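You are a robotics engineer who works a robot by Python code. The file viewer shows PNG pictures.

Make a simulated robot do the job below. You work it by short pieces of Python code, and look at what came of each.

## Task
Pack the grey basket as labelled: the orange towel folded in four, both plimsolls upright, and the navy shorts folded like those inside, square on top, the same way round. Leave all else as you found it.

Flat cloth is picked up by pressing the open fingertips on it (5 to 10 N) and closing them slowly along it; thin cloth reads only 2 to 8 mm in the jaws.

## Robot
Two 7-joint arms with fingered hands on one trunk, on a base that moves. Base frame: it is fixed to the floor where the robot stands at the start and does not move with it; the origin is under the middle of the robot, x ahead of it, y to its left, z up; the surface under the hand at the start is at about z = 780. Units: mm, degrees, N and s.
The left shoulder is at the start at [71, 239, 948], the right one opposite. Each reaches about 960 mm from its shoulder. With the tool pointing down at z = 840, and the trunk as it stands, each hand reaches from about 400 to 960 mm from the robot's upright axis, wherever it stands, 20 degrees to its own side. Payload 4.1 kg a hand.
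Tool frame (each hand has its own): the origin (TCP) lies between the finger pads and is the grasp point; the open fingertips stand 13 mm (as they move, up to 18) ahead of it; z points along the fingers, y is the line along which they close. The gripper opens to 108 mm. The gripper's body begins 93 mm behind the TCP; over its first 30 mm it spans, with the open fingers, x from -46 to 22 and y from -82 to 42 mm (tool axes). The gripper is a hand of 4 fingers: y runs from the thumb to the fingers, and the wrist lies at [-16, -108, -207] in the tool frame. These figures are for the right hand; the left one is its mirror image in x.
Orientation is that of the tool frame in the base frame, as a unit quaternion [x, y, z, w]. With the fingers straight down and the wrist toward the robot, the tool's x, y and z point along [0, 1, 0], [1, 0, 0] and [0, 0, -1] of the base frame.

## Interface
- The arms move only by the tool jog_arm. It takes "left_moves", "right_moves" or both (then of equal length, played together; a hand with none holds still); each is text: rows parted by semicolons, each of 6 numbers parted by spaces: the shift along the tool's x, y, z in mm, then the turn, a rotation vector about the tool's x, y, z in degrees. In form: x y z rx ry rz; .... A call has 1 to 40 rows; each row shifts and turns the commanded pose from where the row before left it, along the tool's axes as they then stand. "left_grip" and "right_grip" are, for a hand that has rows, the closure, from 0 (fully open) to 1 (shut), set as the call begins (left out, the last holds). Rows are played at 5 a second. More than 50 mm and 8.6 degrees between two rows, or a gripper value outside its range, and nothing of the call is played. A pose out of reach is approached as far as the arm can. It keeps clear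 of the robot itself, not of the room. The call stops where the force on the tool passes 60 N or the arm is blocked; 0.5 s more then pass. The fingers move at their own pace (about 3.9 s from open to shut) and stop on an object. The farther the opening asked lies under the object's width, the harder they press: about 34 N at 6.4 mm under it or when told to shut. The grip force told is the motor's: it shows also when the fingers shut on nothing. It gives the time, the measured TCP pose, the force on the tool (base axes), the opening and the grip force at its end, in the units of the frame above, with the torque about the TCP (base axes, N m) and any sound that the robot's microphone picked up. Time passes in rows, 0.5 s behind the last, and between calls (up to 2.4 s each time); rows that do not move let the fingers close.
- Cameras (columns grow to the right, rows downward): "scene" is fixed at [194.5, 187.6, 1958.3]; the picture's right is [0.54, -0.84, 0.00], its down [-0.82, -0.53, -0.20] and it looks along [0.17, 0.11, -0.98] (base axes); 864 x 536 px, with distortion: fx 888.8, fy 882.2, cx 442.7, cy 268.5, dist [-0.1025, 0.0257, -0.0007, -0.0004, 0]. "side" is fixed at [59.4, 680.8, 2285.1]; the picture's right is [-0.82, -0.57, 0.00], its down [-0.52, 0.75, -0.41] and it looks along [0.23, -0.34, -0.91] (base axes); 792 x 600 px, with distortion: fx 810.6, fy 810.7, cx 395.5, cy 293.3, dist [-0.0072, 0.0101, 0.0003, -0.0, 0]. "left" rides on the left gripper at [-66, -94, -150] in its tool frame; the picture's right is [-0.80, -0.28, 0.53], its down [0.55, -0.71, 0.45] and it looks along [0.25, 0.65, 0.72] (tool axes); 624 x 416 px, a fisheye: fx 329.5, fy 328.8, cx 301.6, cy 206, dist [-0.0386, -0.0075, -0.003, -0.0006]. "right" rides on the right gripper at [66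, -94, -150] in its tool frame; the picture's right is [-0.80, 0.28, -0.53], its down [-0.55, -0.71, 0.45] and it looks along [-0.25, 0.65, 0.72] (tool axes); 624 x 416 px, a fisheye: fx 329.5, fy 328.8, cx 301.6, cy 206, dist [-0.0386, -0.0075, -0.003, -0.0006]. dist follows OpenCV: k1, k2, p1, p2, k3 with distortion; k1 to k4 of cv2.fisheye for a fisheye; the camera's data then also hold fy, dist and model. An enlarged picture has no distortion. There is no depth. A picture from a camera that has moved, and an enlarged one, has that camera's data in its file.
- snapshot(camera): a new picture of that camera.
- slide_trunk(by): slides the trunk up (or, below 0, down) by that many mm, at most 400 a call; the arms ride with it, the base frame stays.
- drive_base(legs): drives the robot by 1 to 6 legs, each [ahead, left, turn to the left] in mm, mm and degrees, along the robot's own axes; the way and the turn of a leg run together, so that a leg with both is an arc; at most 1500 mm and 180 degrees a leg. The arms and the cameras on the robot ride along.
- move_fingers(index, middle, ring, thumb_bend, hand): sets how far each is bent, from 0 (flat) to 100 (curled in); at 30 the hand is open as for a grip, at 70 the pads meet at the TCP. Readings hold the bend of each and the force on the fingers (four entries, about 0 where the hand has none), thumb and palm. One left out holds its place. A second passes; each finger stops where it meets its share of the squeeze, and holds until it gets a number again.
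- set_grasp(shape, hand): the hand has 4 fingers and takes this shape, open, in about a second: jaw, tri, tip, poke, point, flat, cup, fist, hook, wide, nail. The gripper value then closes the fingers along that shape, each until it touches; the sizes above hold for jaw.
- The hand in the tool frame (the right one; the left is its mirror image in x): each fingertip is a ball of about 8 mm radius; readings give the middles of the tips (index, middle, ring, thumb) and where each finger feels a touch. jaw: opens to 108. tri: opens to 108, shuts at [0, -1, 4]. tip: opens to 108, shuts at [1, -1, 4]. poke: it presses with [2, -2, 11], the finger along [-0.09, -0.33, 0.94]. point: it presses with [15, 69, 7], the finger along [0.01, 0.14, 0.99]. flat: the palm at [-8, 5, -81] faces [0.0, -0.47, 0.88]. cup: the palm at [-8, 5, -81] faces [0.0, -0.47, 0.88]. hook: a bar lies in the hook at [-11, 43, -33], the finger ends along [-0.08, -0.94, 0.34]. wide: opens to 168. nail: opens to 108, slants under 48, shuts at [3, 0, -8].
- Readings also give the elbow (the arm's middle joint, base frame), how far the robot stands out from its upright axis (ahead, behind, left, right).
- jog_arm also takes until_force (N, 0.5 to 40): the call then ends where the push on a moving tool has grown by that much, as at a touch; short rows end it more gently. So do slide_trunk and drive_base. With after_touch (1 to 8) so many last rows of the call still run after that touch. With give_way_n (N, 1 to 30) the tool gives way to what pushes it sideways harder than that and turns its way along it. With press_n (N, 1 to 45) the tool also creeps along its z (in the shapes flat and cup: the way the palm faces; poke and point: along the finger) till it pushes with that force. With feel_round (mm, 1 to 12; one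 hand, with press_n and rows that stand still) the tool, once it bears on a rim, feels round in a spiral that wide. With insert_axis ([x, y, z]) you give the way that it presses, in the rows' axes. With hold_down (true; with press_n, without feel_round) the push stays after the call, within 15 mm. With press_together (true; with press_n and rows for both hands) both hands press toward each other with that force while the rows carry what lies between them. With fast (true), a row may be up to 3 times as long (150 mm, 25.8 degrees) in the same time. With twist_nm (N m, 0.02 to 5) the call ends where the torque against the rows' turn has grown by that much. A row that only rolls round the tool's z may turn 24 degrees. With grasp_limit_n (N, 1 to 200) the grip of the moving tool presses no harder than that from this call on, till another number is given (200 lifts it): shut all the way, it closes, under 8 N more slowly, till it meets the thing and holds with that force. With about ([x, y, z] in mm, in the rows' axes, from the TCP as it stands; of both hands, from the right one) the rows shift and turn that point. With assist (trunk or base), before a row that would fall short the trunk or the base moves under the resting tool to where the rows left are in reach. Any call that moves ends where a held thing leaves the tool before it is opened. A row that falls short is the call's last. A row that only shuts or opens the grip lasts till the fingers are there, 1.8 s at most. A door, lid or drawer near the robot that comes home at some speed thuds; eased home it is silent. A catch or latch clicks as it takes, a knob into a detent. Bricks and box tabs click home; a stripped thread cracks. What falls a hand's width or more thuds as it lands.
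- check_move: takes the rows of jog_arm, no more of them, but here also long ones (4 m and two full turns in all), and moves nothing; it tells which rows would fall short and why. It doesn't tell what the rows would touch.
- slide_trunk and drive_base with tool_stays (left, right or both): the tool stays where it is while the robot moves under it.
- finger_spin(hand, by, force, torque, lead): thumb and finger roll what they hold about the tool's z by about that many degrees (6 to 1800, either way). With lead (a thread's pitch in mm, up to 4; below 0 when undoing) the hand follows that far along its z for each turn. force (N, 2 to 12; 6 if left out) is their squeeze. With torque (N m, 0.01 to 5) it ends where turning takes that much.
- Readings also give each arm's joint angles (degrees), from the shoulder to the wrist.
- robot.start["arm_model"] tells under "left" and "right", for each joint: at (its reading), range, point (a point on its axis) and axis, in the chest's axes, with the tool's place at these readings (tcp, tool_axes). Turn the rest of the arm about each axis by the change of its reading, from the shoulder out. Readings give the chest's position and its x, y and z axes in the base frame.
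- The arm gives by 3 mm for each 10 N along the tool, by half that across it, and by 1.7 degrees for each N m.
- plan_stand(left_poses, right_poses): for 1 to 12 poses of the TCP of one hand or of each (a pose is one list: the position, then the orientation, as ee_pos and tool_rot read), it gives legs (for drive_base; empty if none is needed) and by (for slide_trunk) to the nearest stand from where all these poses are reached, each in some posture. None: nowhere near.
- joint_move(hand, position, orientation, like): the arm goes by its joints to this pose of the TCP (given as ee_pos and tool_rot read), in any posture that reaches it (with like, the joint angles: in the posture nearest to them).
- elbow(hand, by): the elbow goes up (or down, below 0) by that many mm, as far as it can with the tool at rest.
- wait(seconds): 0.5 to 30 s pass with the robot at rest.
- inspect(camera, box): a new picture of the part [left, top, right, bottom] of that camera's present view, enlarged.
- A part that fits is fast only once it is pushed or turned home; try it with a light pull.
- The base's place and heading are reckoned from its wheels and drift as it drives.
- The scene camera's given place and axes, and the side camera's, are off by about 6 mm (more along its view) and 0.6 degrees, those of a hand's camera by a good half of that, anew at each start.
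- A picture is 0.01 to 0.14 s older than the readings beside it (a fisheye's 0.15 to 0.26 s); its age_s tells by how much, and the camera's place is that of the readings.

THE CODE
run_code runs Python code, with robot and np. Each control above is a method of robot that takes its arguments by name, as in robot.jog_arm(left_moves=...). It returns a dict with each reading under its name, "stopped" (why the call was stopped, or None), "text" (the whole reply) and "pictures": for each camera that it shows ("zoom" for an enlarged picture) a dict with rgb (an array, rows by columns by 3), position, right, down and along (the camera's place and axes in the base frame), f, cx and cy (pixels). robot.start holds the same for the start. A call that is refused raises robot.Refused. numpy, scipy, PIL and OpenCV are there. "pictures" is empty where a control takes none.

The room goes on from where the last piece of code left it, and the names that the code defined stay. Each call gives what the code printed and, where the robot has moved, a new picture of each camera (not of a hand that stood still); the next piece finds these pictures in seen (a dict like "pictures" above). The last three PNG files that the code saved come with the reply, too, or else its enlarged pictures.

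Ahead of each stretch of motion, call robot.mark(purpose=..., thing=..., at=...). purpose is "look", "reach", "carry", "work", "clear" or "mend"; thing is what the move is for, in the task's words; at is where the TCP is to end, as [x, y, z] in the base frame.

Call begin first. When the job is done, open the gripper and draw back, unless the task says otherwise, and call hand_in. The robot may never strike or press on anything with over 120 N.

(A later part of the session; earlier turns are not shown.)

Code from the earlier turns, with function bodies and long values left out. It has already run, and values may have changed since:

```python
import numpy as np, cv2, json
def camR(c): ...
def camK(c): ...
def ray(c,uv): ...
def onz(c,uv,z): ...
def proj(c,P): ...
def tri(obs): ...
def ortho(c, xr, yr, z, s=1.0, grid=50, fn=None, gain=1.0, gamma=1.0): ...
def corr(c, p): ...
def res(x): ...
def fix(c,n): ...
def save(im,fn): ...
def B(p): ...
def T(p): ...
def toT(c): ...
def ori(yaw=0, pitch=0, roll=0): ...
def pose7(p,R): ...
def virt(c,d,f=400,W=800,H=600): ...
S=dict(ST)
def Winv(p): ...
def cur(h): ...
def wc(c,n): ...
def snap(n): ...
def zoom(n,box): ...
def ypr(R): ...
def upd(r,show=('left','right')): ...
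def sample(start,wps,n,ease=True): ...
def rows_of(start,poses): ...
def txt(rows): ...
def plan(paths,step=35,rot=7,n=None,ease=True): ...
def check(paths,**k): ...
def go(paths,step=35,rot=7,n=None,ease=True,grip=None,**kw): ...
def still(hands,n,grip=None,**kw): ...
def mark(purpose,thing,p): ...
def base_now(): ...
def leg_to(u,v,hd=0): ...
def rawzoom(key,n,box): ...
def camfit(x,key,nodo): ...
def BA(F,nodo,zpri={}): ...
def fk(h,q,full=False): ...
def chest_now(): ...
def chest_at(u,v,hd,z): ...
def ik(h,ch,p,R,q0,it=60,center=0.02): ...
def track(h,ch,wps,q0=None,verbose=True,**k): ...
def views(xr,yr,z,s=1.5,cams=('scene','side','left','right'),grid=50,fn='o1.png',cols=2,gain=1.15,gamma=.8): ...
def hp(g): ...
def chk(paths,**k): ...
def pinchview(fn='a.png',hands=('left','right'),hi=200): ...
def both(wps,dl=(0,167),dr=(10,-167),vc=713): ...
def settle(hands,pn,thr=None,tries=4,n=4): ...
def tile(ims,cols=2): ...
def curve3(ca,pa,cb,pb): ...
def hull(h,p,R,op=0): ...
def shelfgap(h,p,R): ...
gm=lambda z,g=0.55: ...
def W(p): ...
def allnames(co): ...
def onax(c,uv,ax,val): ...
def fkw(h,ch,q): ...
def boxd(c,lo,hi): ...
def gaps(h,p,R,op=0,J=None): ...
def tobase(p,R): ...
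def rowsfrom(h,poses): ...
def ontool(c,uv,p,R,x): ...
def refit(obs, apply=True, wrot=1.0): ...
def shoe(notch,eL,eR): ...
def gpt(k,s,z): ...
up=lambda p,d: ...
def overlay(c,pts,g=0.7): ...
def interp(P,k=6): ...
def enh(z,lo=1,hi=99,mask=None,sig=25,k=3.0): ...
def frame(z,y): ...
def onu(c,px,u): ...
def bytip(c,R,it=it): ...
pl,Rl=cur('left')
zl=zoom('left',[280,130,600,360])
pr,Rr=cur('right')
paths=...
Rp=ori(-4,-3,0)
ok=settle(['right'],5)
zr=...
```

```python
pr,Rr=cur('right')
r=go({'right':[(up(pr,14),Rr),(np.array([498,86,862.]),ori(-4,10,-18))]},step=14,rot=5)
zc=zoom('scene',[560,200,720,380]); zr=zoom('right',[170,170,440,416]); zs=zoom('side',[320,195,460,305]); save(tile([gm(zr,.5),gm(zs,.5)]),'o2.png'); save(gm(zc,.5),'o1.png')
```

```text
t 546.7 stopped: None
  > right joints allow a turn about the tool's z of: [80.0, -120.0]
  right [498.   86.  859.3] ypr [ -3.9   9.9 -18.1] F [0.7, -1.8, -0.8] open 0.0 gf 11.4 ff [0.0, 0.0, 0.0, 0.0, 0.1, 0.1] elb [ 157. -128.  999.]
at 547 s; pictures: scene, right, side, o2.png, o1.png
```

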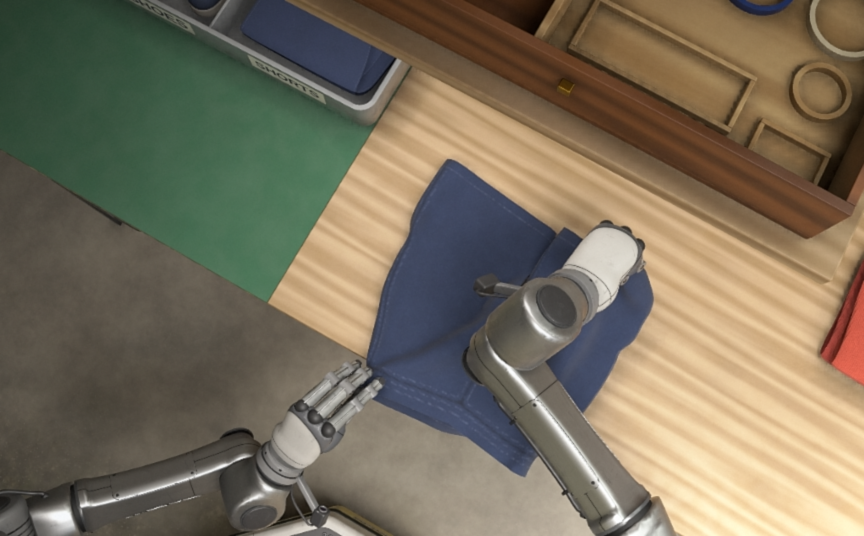

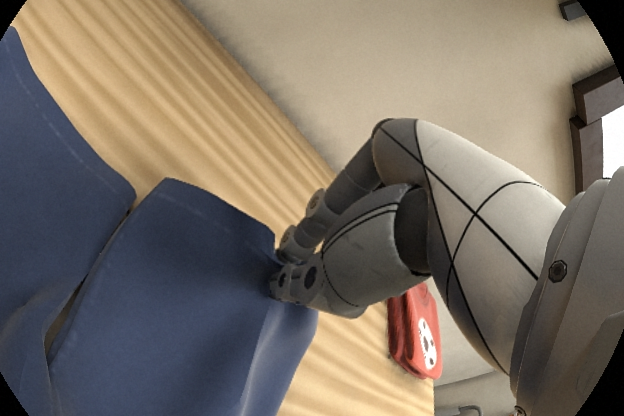

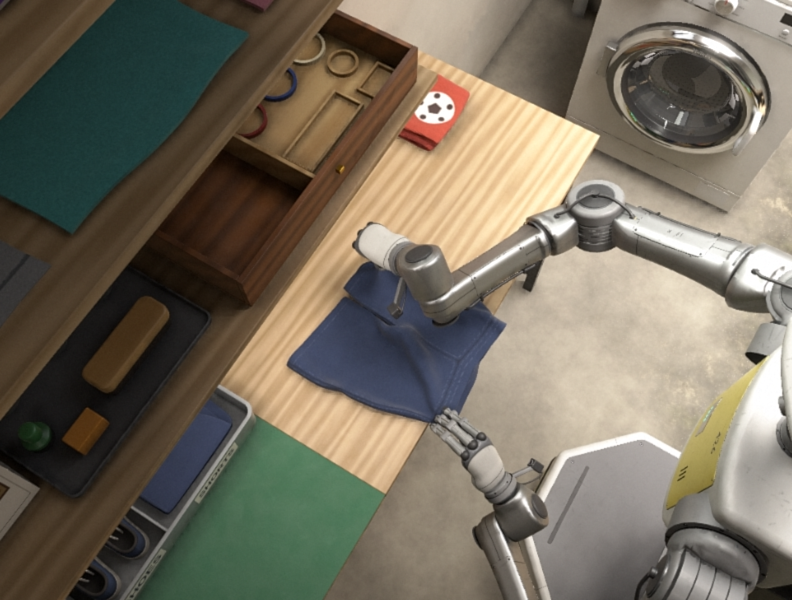

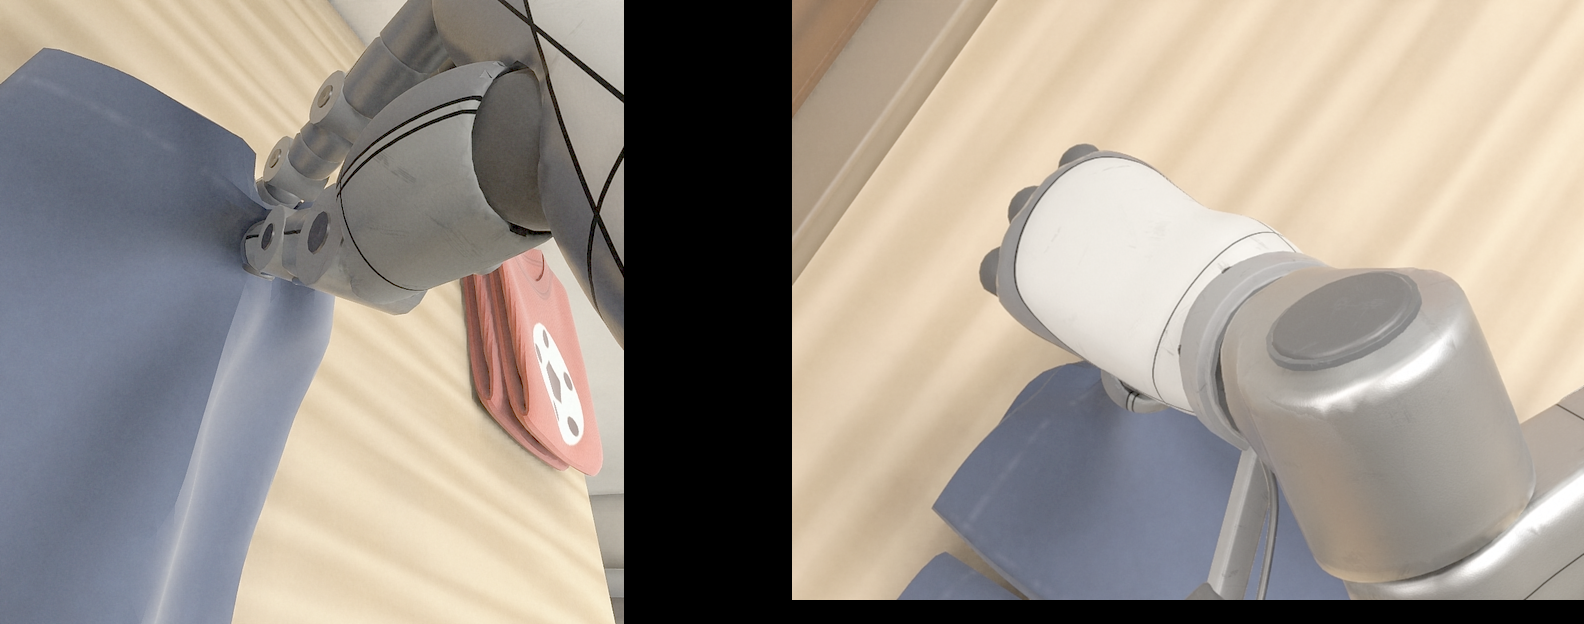

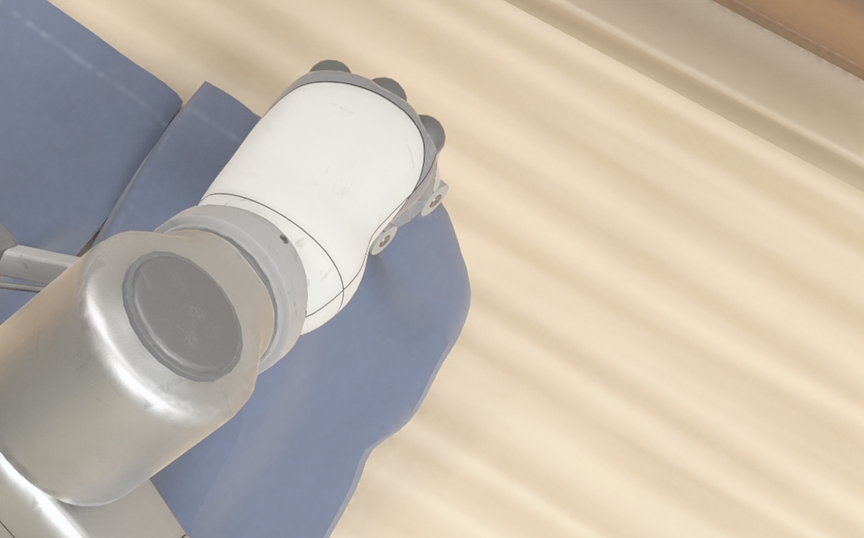

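```python
print([onz(zc,p,800).round() for p in [(440,205),(470,295),(455,340),(410,420),(372,450),(330,535)]])
print(tri([(zc,(470,295)),(zr,(330,335))]),tri([(zc,(372,450)),(zr,(305,385))]))
a=snap('left'); print(proj(a,[(500,86,860),(520,30,800)]))
zl=zoom('left',[370,130,540,280]); save(gm(zl,.5),'o1.png')
```

```text
[array([535.,  45., 800.]), array([504.,  14., 800.]), array([483.,  11., 800.]), array([441.,  12., 800.]), array([421.,  20., 800.]), array([378.,  19., 800.])]
(array([496.1,  17.2, 826.9]), [1.4, 1.4]) (array([440.1,  33.1, 833. ]), [26.8, 26.8])
[[464.  223.3]
 [508.9 244.8]]
at 547 s; pictures: o1.png
```

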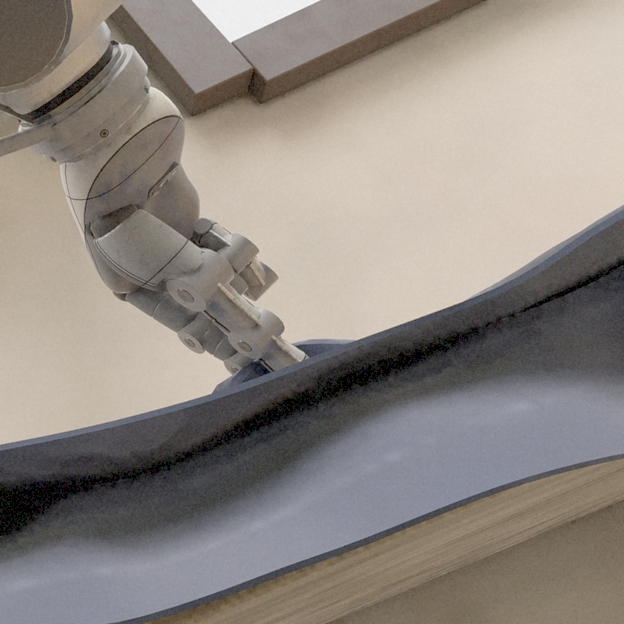

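```python
paths={'right':[(np.array([490,62,878.]),ori(-8,10,-42))]}
chk(paths,step=12,rot=5)
r=go(paths,step=12,rot=5)
zc=zoom('scene',[590,210,750,390]); zr=zoom('right',[170,170,440,416]); zs=zoom('side',[335,185,475,295]); save(tile([gm(zr,.5),gm(zs,.5)]),'o2.png'); save(gm(zc,.5),'o1.png')
```

```text
7 rows: ['every row is in reach']
t 548.6 stopped: None
  > right joints allow a turn about the tool's z of: [50.0, -110.0]
  right [490.   61.8 878.1] ypr [ -8.1  10.2 -41.9] F [-0.2, -2.1, 0.2] open 0.0 gf 11.2 ff [0.0, 0.1, 0.0, 0.0, 0.0, 0.0] elb [ 173.  -71. 1024.]
at 549 s; pictures: scene, right, side, o2.png, o1.png
```

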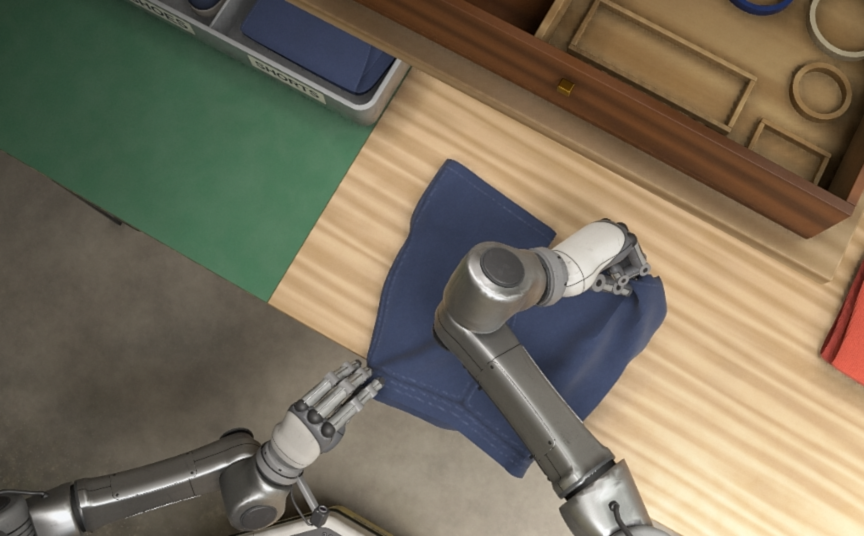

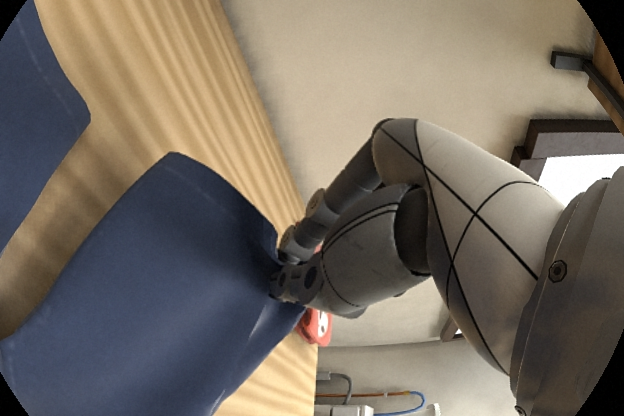

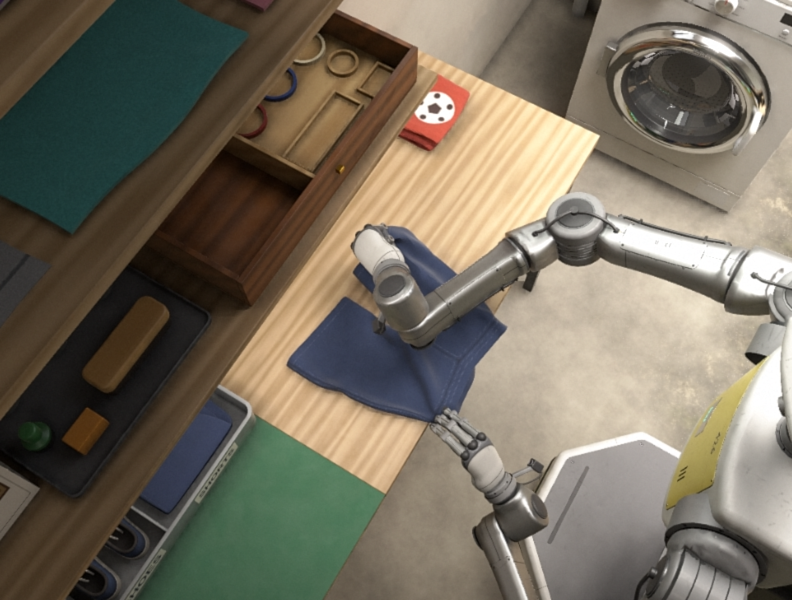

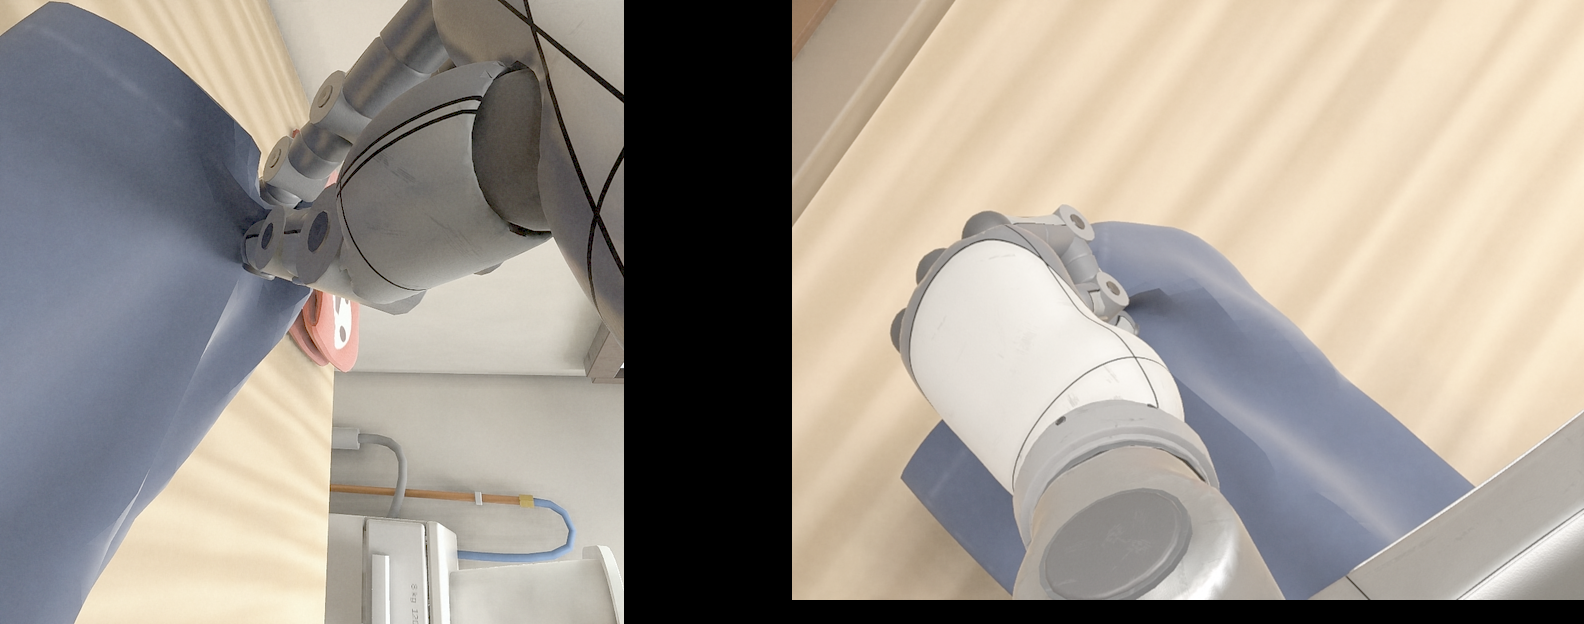

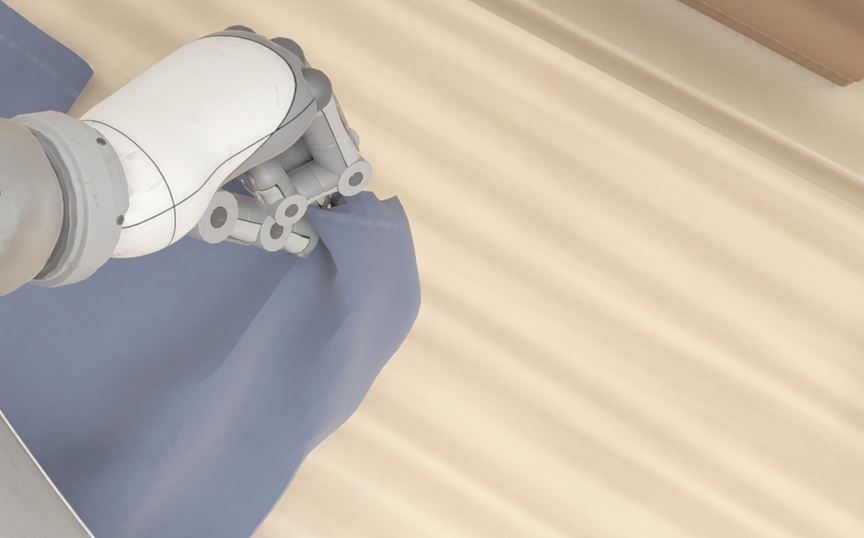

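```python
print(onz(zc,(397,197),820),onz(zc,(397,197),800),tri([(zc,(420,298)),(zs,(405,237))]))
paths={'right':[(np.array([490,52,850.]),ori(-8,10,-42)),(np.array([488,60,832.]),ori(-8,10,-40)),(np.array([484,84,815.]),ori(-8,8,-32))]}
chk(paths,step=10,rot=5)
r=go(paths,step=10,rot=5)
zc=zoom('scene',[570,210,730,390]); zr=zoom('right',[170,170,440,416]); zs=zoom('side',[325,195,465,305]); save(tile([gm(zr,.5),gm(zs,.5)]),'o2.png'); save(gm(zc,.5),'o1.png')
```

```text
[530.3  24.  820. ] [536.   21.3 800. ] (array([484.1,  -0.8, 849.1]), [3.1, 3.1])
13 rows: ['every row is in reach']
t 552.3 stopped: None
  > right joints allow a turn about the tool's z of: [50.0, -110.0]
  right [484.1  83.7 815. ] ypr [ -8.2   8.  -32.2] F [-0.1, -2.1, 0.5] open 0.0 gf 11.3 ff [0.0, 0.0, 0.0, 0.1, 0.0, 0.0] elb [160. -75. 993.]
at 552 s; pictures: scene, right, side, o2.png, o1.png
```

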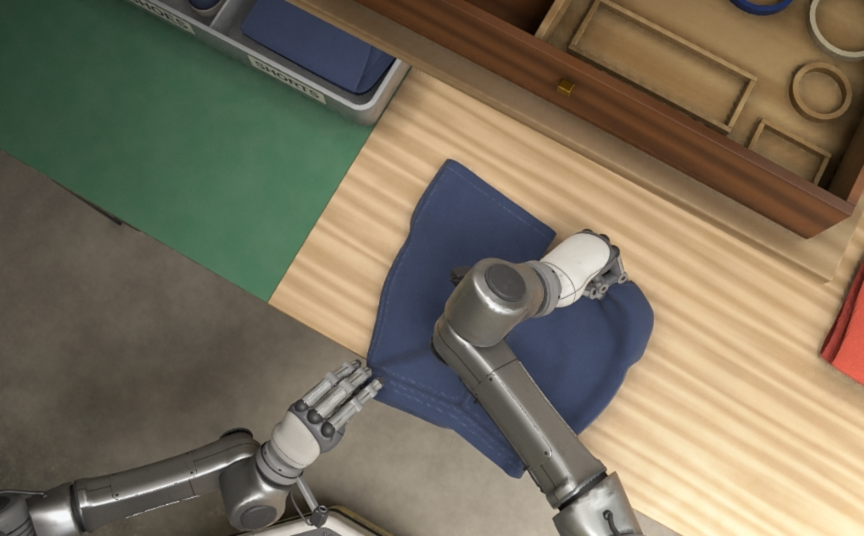

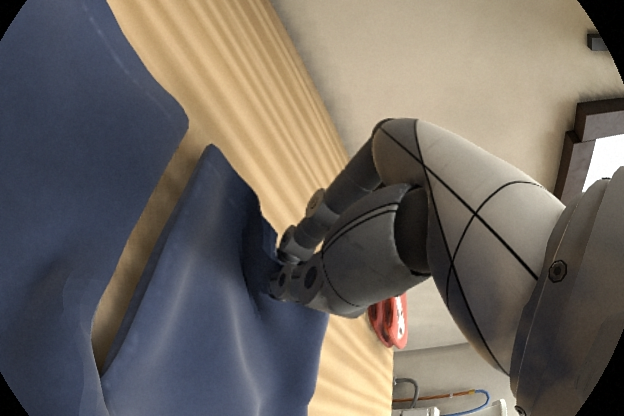

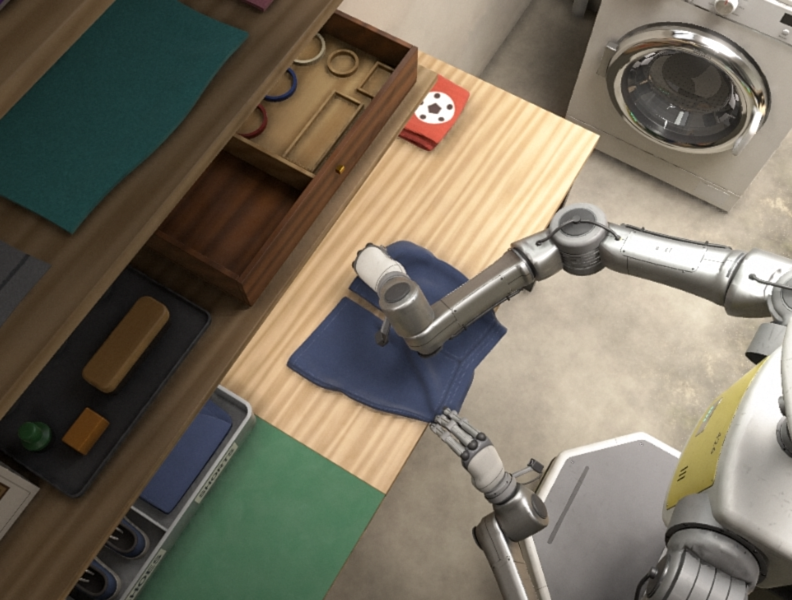

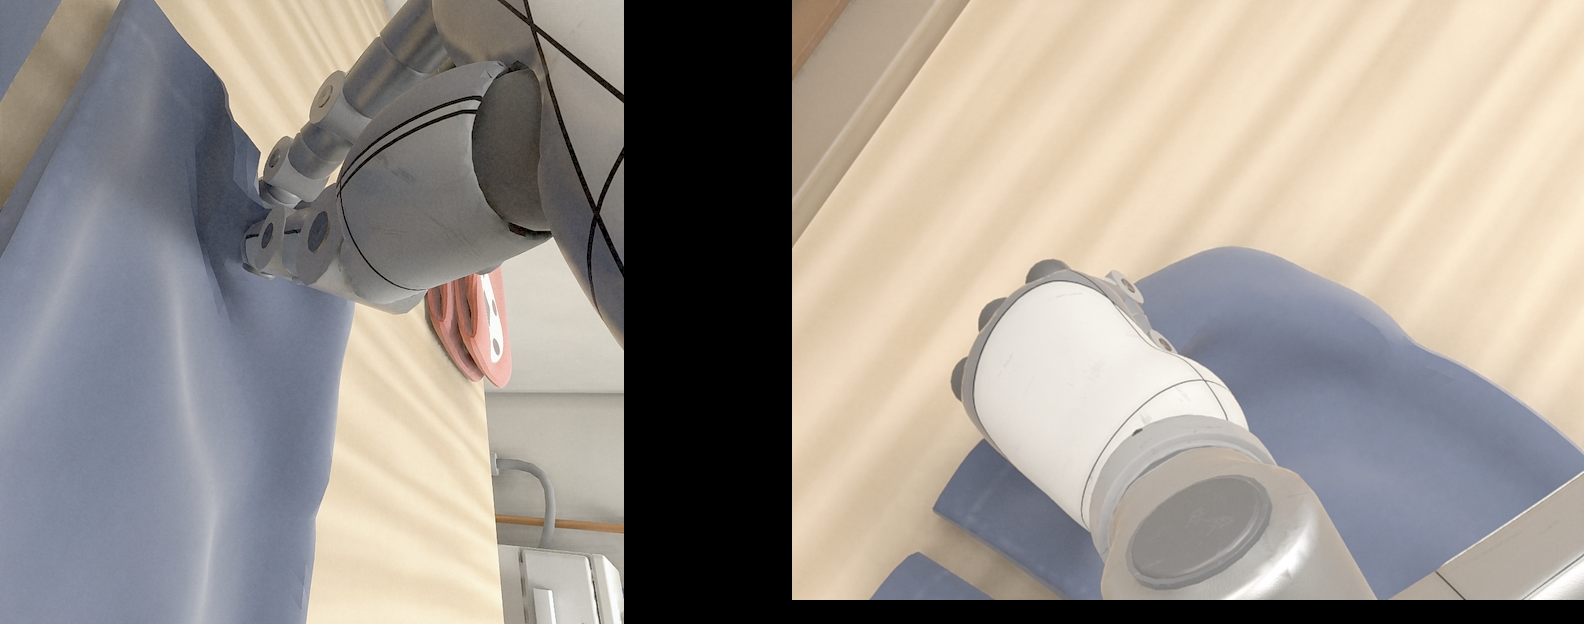

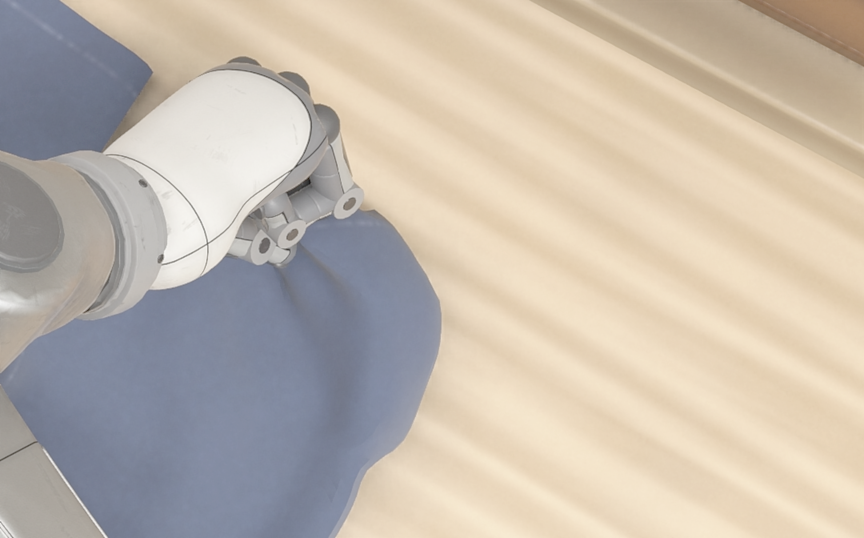

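```python
r=go({'right':[(np.array([496,70,808.]),ori(-6,4,-16)),(np.array([505,64,802.]),ori(-4,0,-6))]},step=10,rot=7)
r=still(['right'],2,grip=0.72)
paths={'right':[(np.array([508,62,835.]),ori(0,0,-4)),(np.array([500,45,858.]),ori(45,0,-4)),(np.array([486,22,845.]),ori(92,0,-8))]}
chk(paths,step=16,rot=8)
mark('mend','navy shorts',(486,22,795))
r=go(paths,step=16,rot=8,grip={'right':0.55})
c=views((330,600),(-80,220),785,s=2.2,cams=('scene','side','right'),fn='o1.png',gamma=.55,cols=2)
```

```text
t 553.8 stopped: None
  > right joints allow a turn about the tool's z of: [70.0, -90.0]
  right [504.2  63.7 802.8] ypr [-3.9  0.1 -5.8] F [0.0, -3.2, 0.4] open 0.0 gf 10.9 ff [0.1, 0.1, 0.0, 0.0, 0.0, 0.0] elb [ 143. -155.  982.]
t 555.5 stopped: None
  > right joints allow a turn about the tool's z of: [70.0, -90.0]
  right [504.8  63.7 801.6] ypr [-3.9  0.2 -5.9] F [0.4, -2.9, 0.3] open 30.8 gf 0.0 ff [0.0, 0.0, 0.0, 0.0, 0.0, 0.1] elb [ 143. -155.  982.]
23 rows: ['every row is in reach']
t 560.6 stopped: None
  > right joints allow a turn about the tool's z of: [210.0, -30.0]
  right [485.9  21.3 845.3] ypr [92.3  0.4 -7.9] F [1.5, -2.5, 0.1] open 46.5 gf 0.0 ff [0.1, 0.0, 0.1, 0.0, 0.0, 0.0] elb [ 151. -206. 1048.]
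at 563 s; pictures: scene, right, side, o1.png
```

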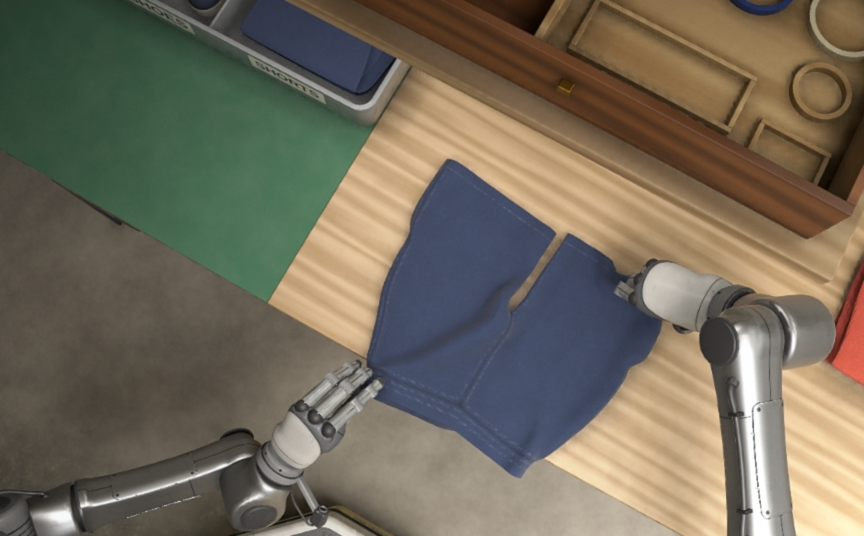

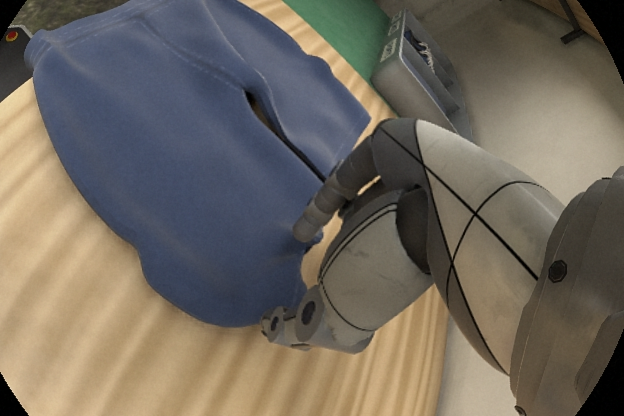

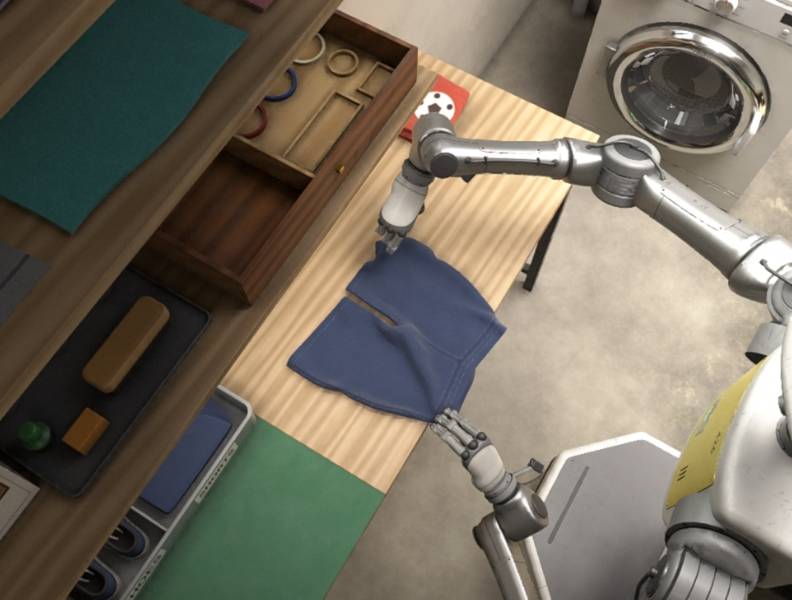

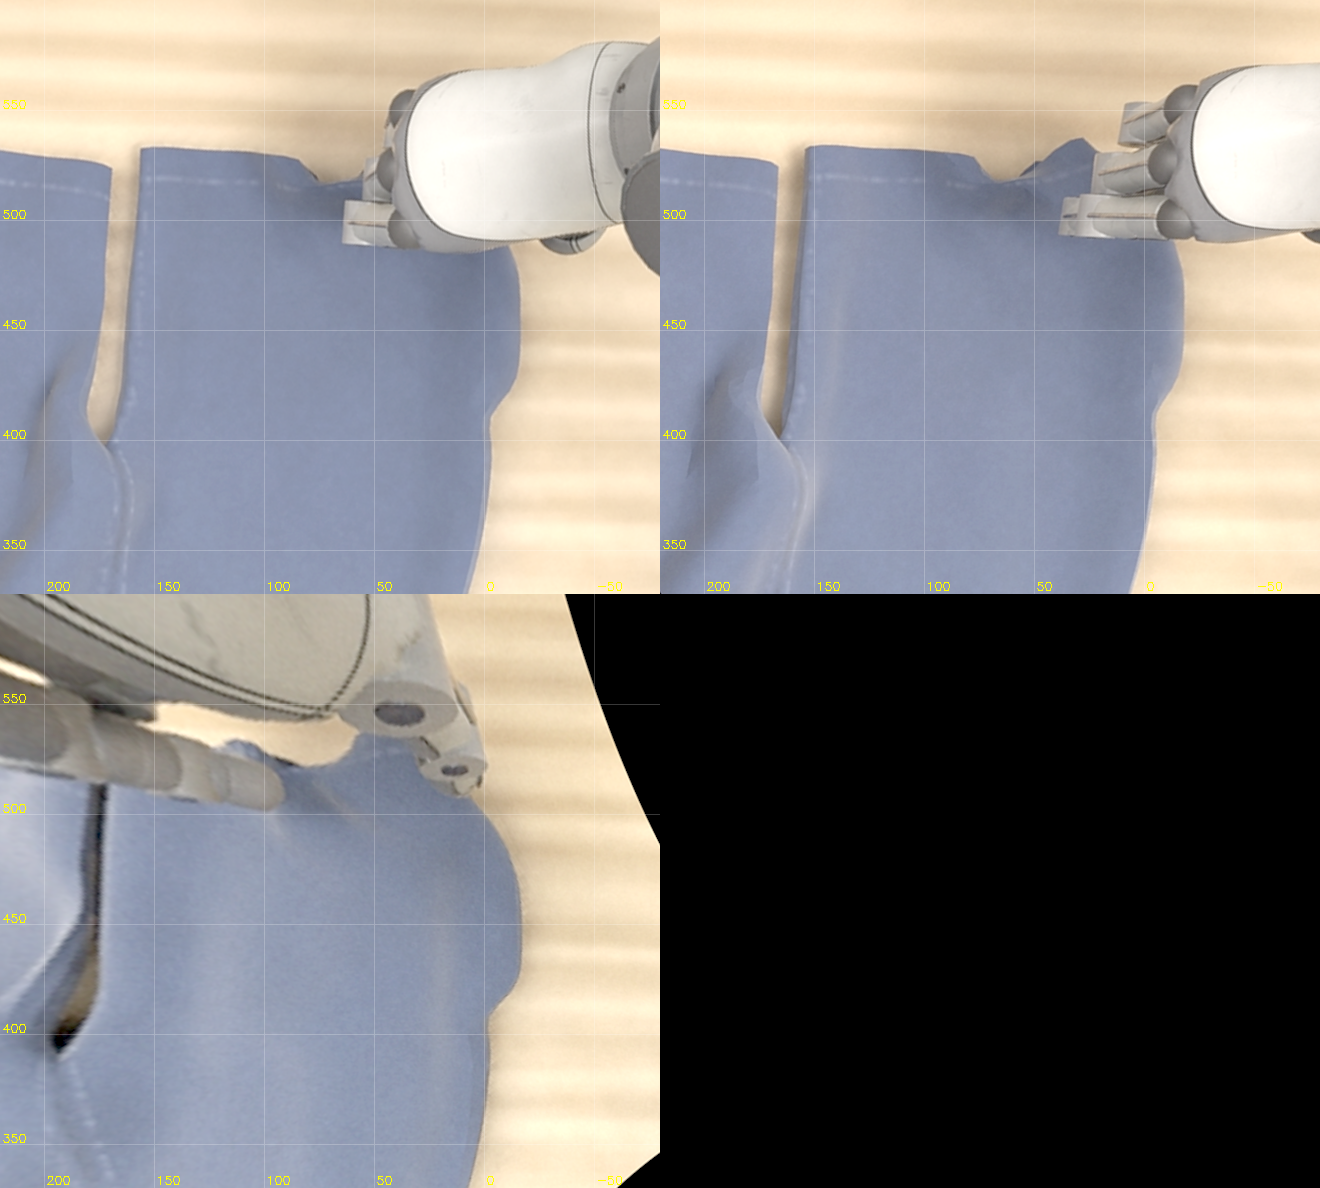

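```python
zr=zoom('right',[100,200,340,360]); zs=zoom('side',[355,225,445,295]); save(tile([gm(zr,.5),enh(zr,sig=10,k=2)]),'o2.png'); save(gm(zs,.5),'o1.png')
print(zr['position'])
```

```text
[403.  -76.3 987.6]
at 566 s; pictures: o2.png, o1.png
```

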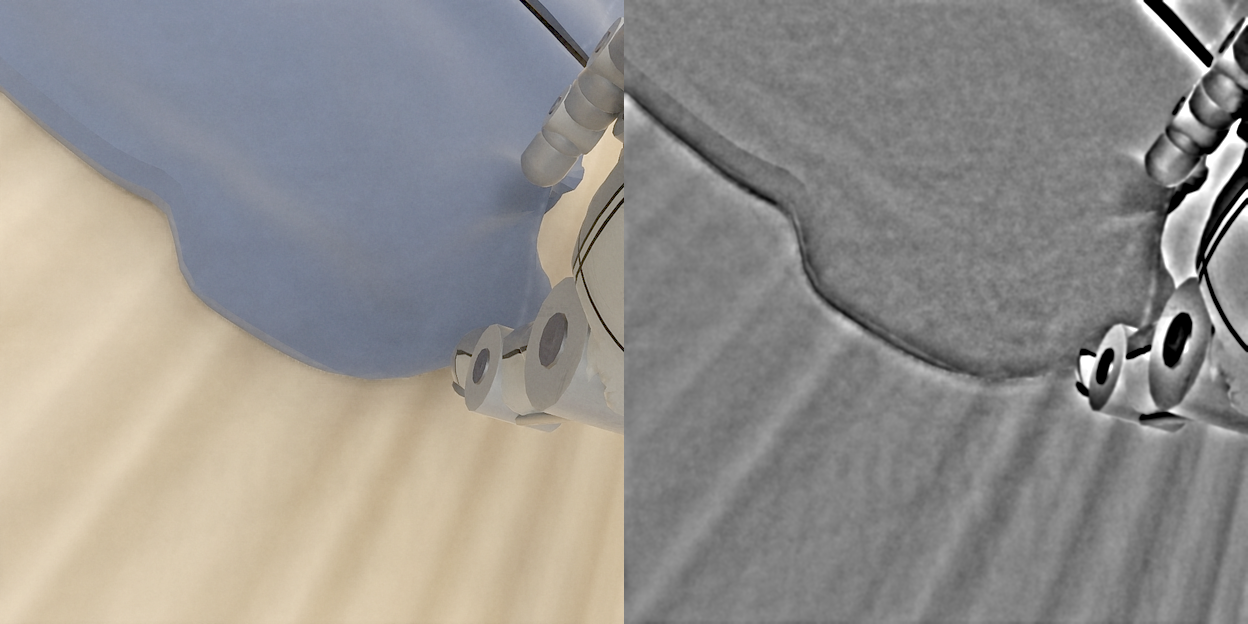

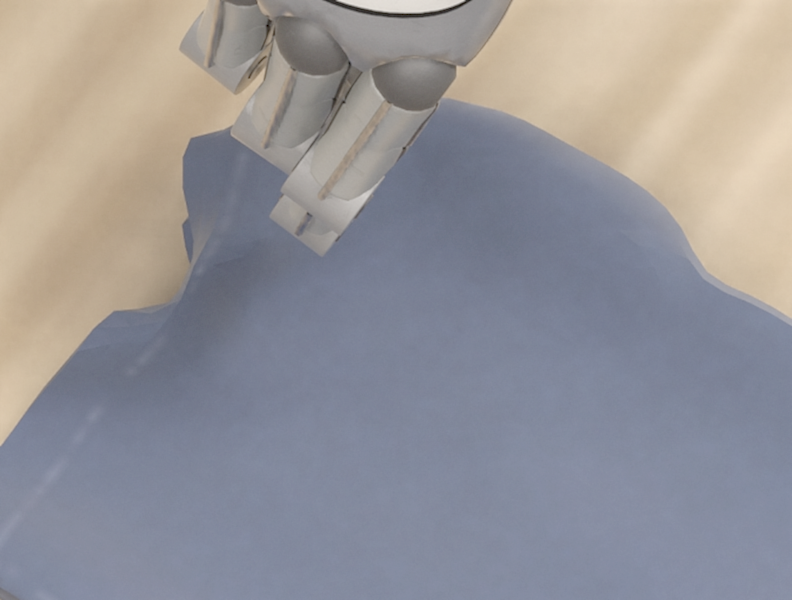

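```python
Rp=ori(92,5,-4)
r=go({'right':[(np.array([470,8,815.]),Rp),(np.array([464,4,795.5]),Rp)]},step=14)
ok=settle(['right'],5); print(ok,S['right_touch'])
if ok:
    rows=np.zeros((11,6)); rows[:8,1]=1.8
    r=upd(robot.jog_arm(right_moves=txt(rows),right_grip=1.0,press_n=4,grasp_limit_n=8),('right',))
    zr=zoom('right',[170,170,400,380]); zs=zoom('side',[350,200,450,300]); save(tile([gm(zr,.5),gm(zs,.5)]),'o2.png'); print(S['right_fingertips'])
```

```text
t 567.4 stopped: None
  > right joints allow a turn about the tool's z of: [220.0, -30.0]
  right [464.2   3.8 796. ] ypr [91.9  4.6 -4. ] F [1.6, -2.2, -0.2] open 46.8 gf 0.1 ff [0.0, 0.0, 0.1, 0.0, 1.4, 0.1] elb [ 137. -217. 1022.]
t 568.9 stopped: None
  > right joints allow a turn about the tool's z of: [220.0, -30.0]
  right [464.3   3.8 795.4] ypr [91.9  4.3 -4.2] F [-0.3, -2.8, 4.2] open 49.6 gf 0.0 ff [0.0, 0.0, 0.0, 0.0, 5.9, 0.0] elb [ 137. -216. 1022.]
True [None, None, None, [0.9, -36.3, 13.4]]
t 571.6 stopped: None
  > right joints allow a turn about the tool's z of: [220.0, -30.0]
  right [464.7  18.  796. ] ypr [91.9  4.5 -4.2] F [0.8, -6.0, 3.7] open 0.0 gf 6.2 ff [0.0, 0.0, 0.0, 0.1, 3.2, 0.0] elb [ 140. -210. 1020.]
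[[2.3, 6.2, 5.0], [-8.7, -3.4, -50.6], [-26.5, -8.0, -59.5], [0.5, -10.6, 4.9]]
at 572 s; pictures: scene, right, side, o2.png
```

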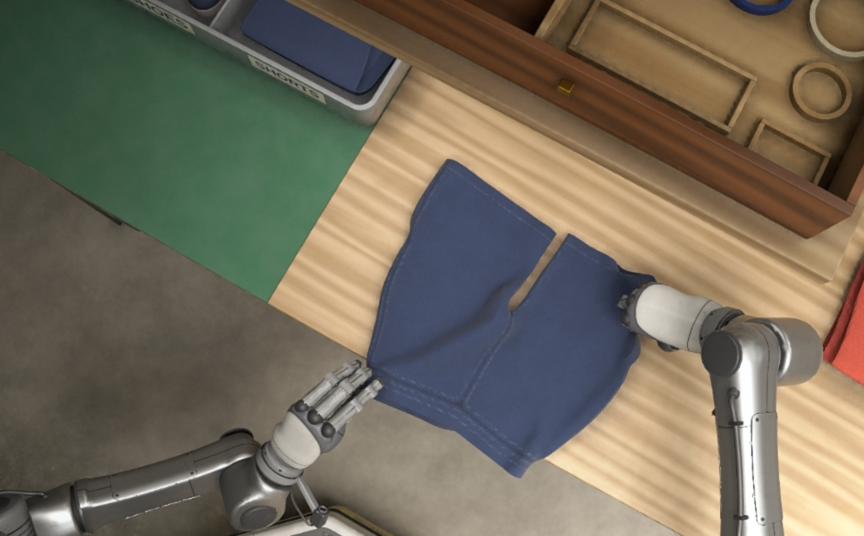

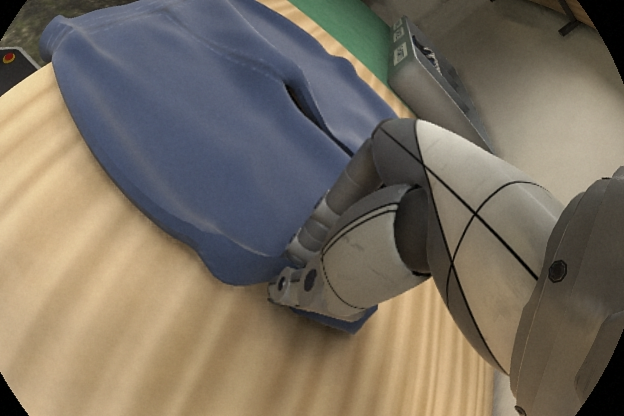

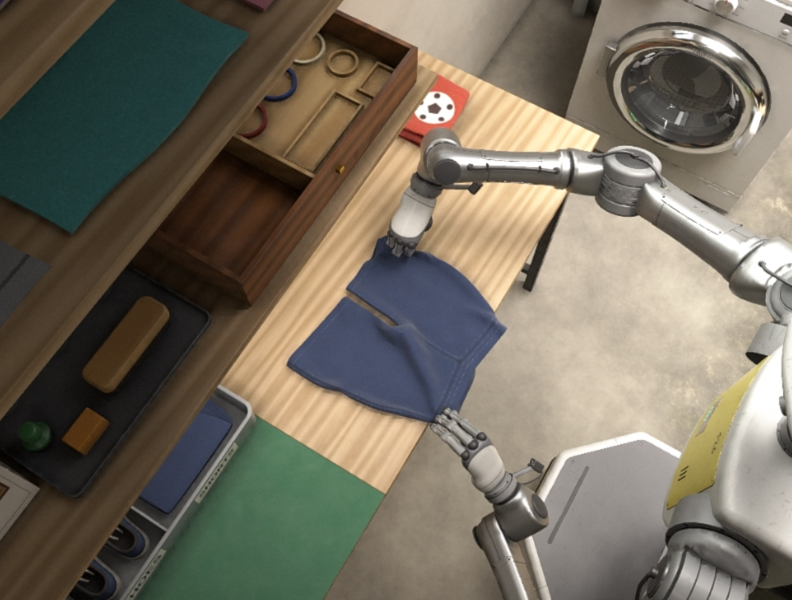

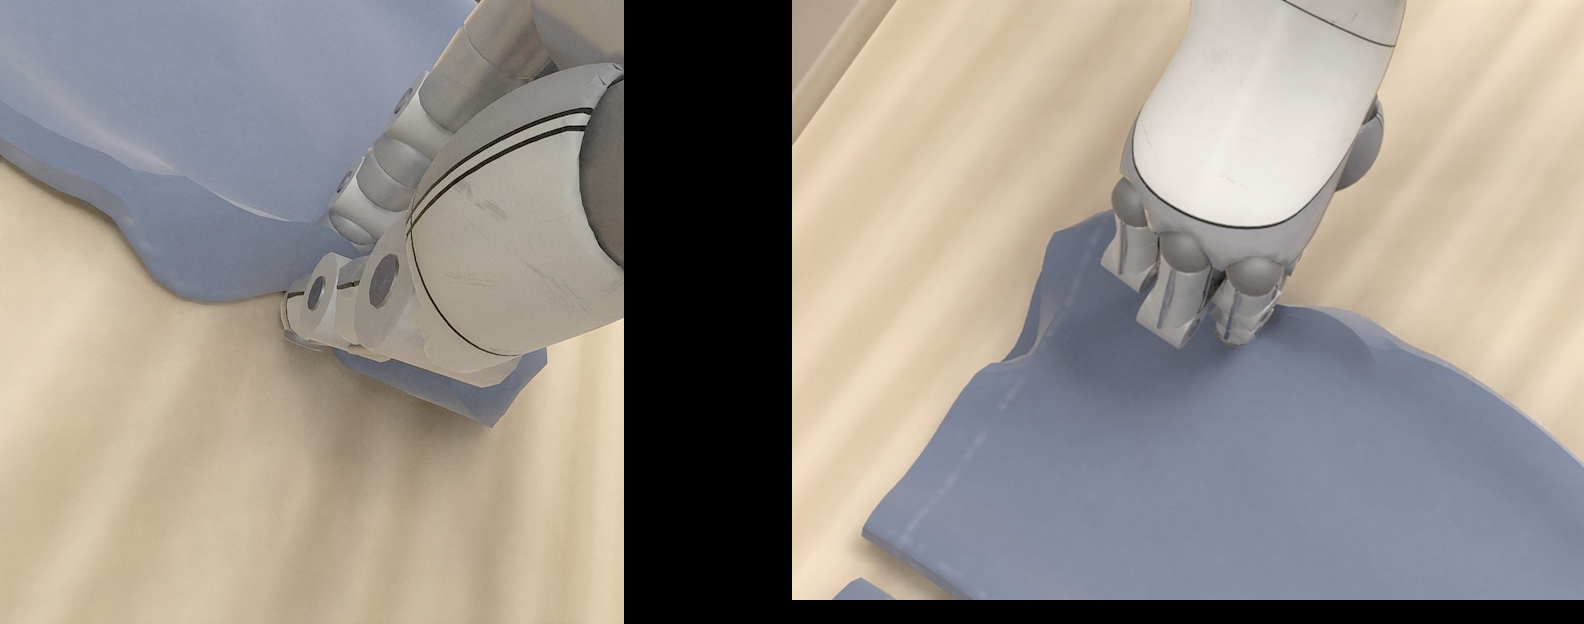

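```python
for z in (783,795): print(z,[onz(zr,p,z).round() for p in [(490,426),(546,362),(340,360),(415,395)]])
zr2=zoom('right',[270,270,400,360]); zc=zoom('scene',[600,250,700,350]); save(tile([gm(zr2,.5),enh(zr2,sig=10,k=2)]),'o2.png'); save(gm(zc,.5),'o1.png')
```

```text
783 [array([529.,  12., 783.]), array([548.,  44., 783.]), array([477.,   3., 783.]), array([502.,   7., 783.])]
795 [array([518.,   4., 795.]), array([536.,  33., 795.]), array([470.,  -4., 795.]), array([493.,  -0., 795.])]
at 572 s; pictures: o2.png, o1.png
```

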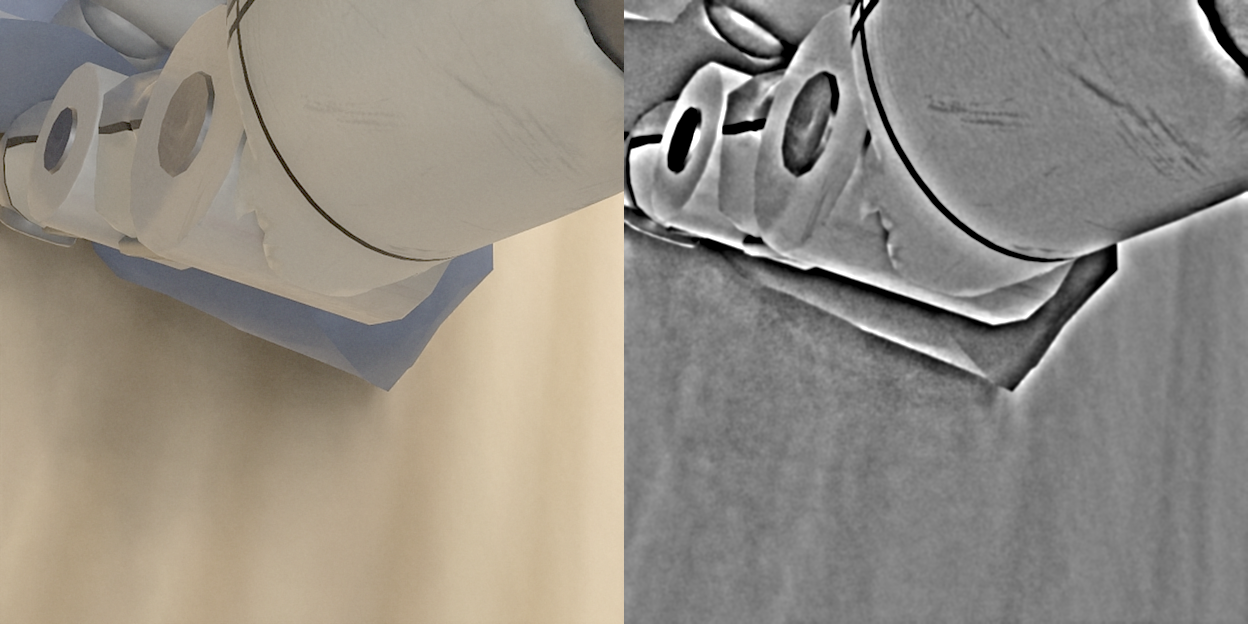

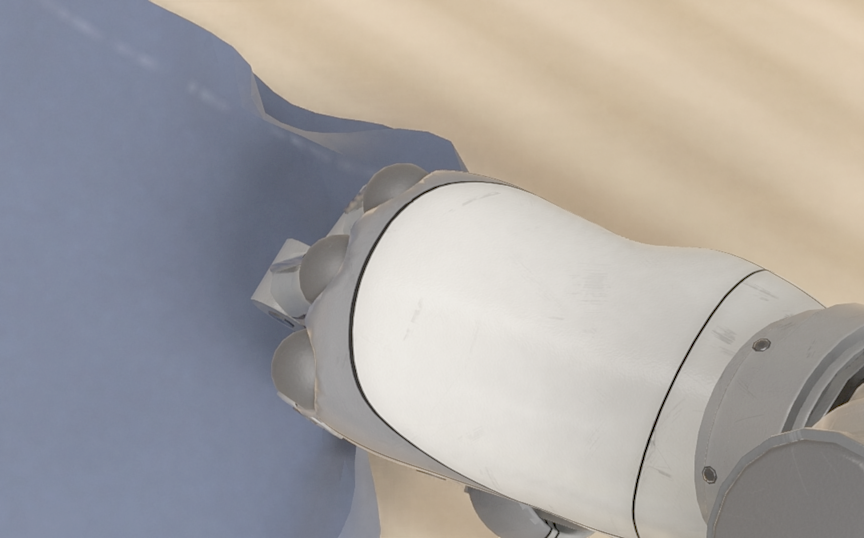

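```python
pr,Rr=cur('right')
r=go({'right':[(pr+np.array([-2,14,4.]),Rr)]},n=3)
r=still(['right'],2,grip=0.72)
r=go({'right':[(np.array([466,28,835.]),ori(93,5,-5)),(np.array([505,22,842.]),ori(104,5,-6))]},step=14,grip={'right':0.6})
zr=zoom('right',[150,210,390,400]); save(gm(zr,.5),'o2.png')
c=views((400,600),(-80,160),785,s=2.4,cams=('side','right'),fn='o1.png',gamma=.55,cols=2)
```

```text
t 573.3 stopped: None
  > right joints allow a turn about the tool's z of: [170.0, -30.0]
  right [461.8  32.8 797.9] ypr [91.9  4.6 -4. ] F [1.2, -4.4, -1.1] open 0.0 gf 7.8 ff [0.0, 0.0, 0.0, 0.0, 0.1, 0.1] elb [ 141. -207. 1019.]
t 574.9 stopped: None
  > right joints allow a turn about the tool's z of: [170.0, -30.0]
  right [462.2  32.3 797.8] ypr [91.9  4.7 -4.1] F [0.2, -4.2, -1.7] open 32.8 gf 0.2 ff [0.0, 0.1, 0.1, 0.0, 0.1, 0.0] elb [ 141. -207. 1019.]
t 577.5 stopped: None
  > right joints allow a turn about the tool's z of: [210.0, 0.0]
  right [506.3  22.  842.1] ypr [104.    5.1  -6. ] F [1.6, -2.4, -1.6] open 43.7 gf 0.1 ff [0.0, 0.0, 0.0, 0.1, 0.0, 0.0] elb [ 187.  -87. 1090.]
at 578 s; pictures: scene, right, side, o2.png, o1.png
```

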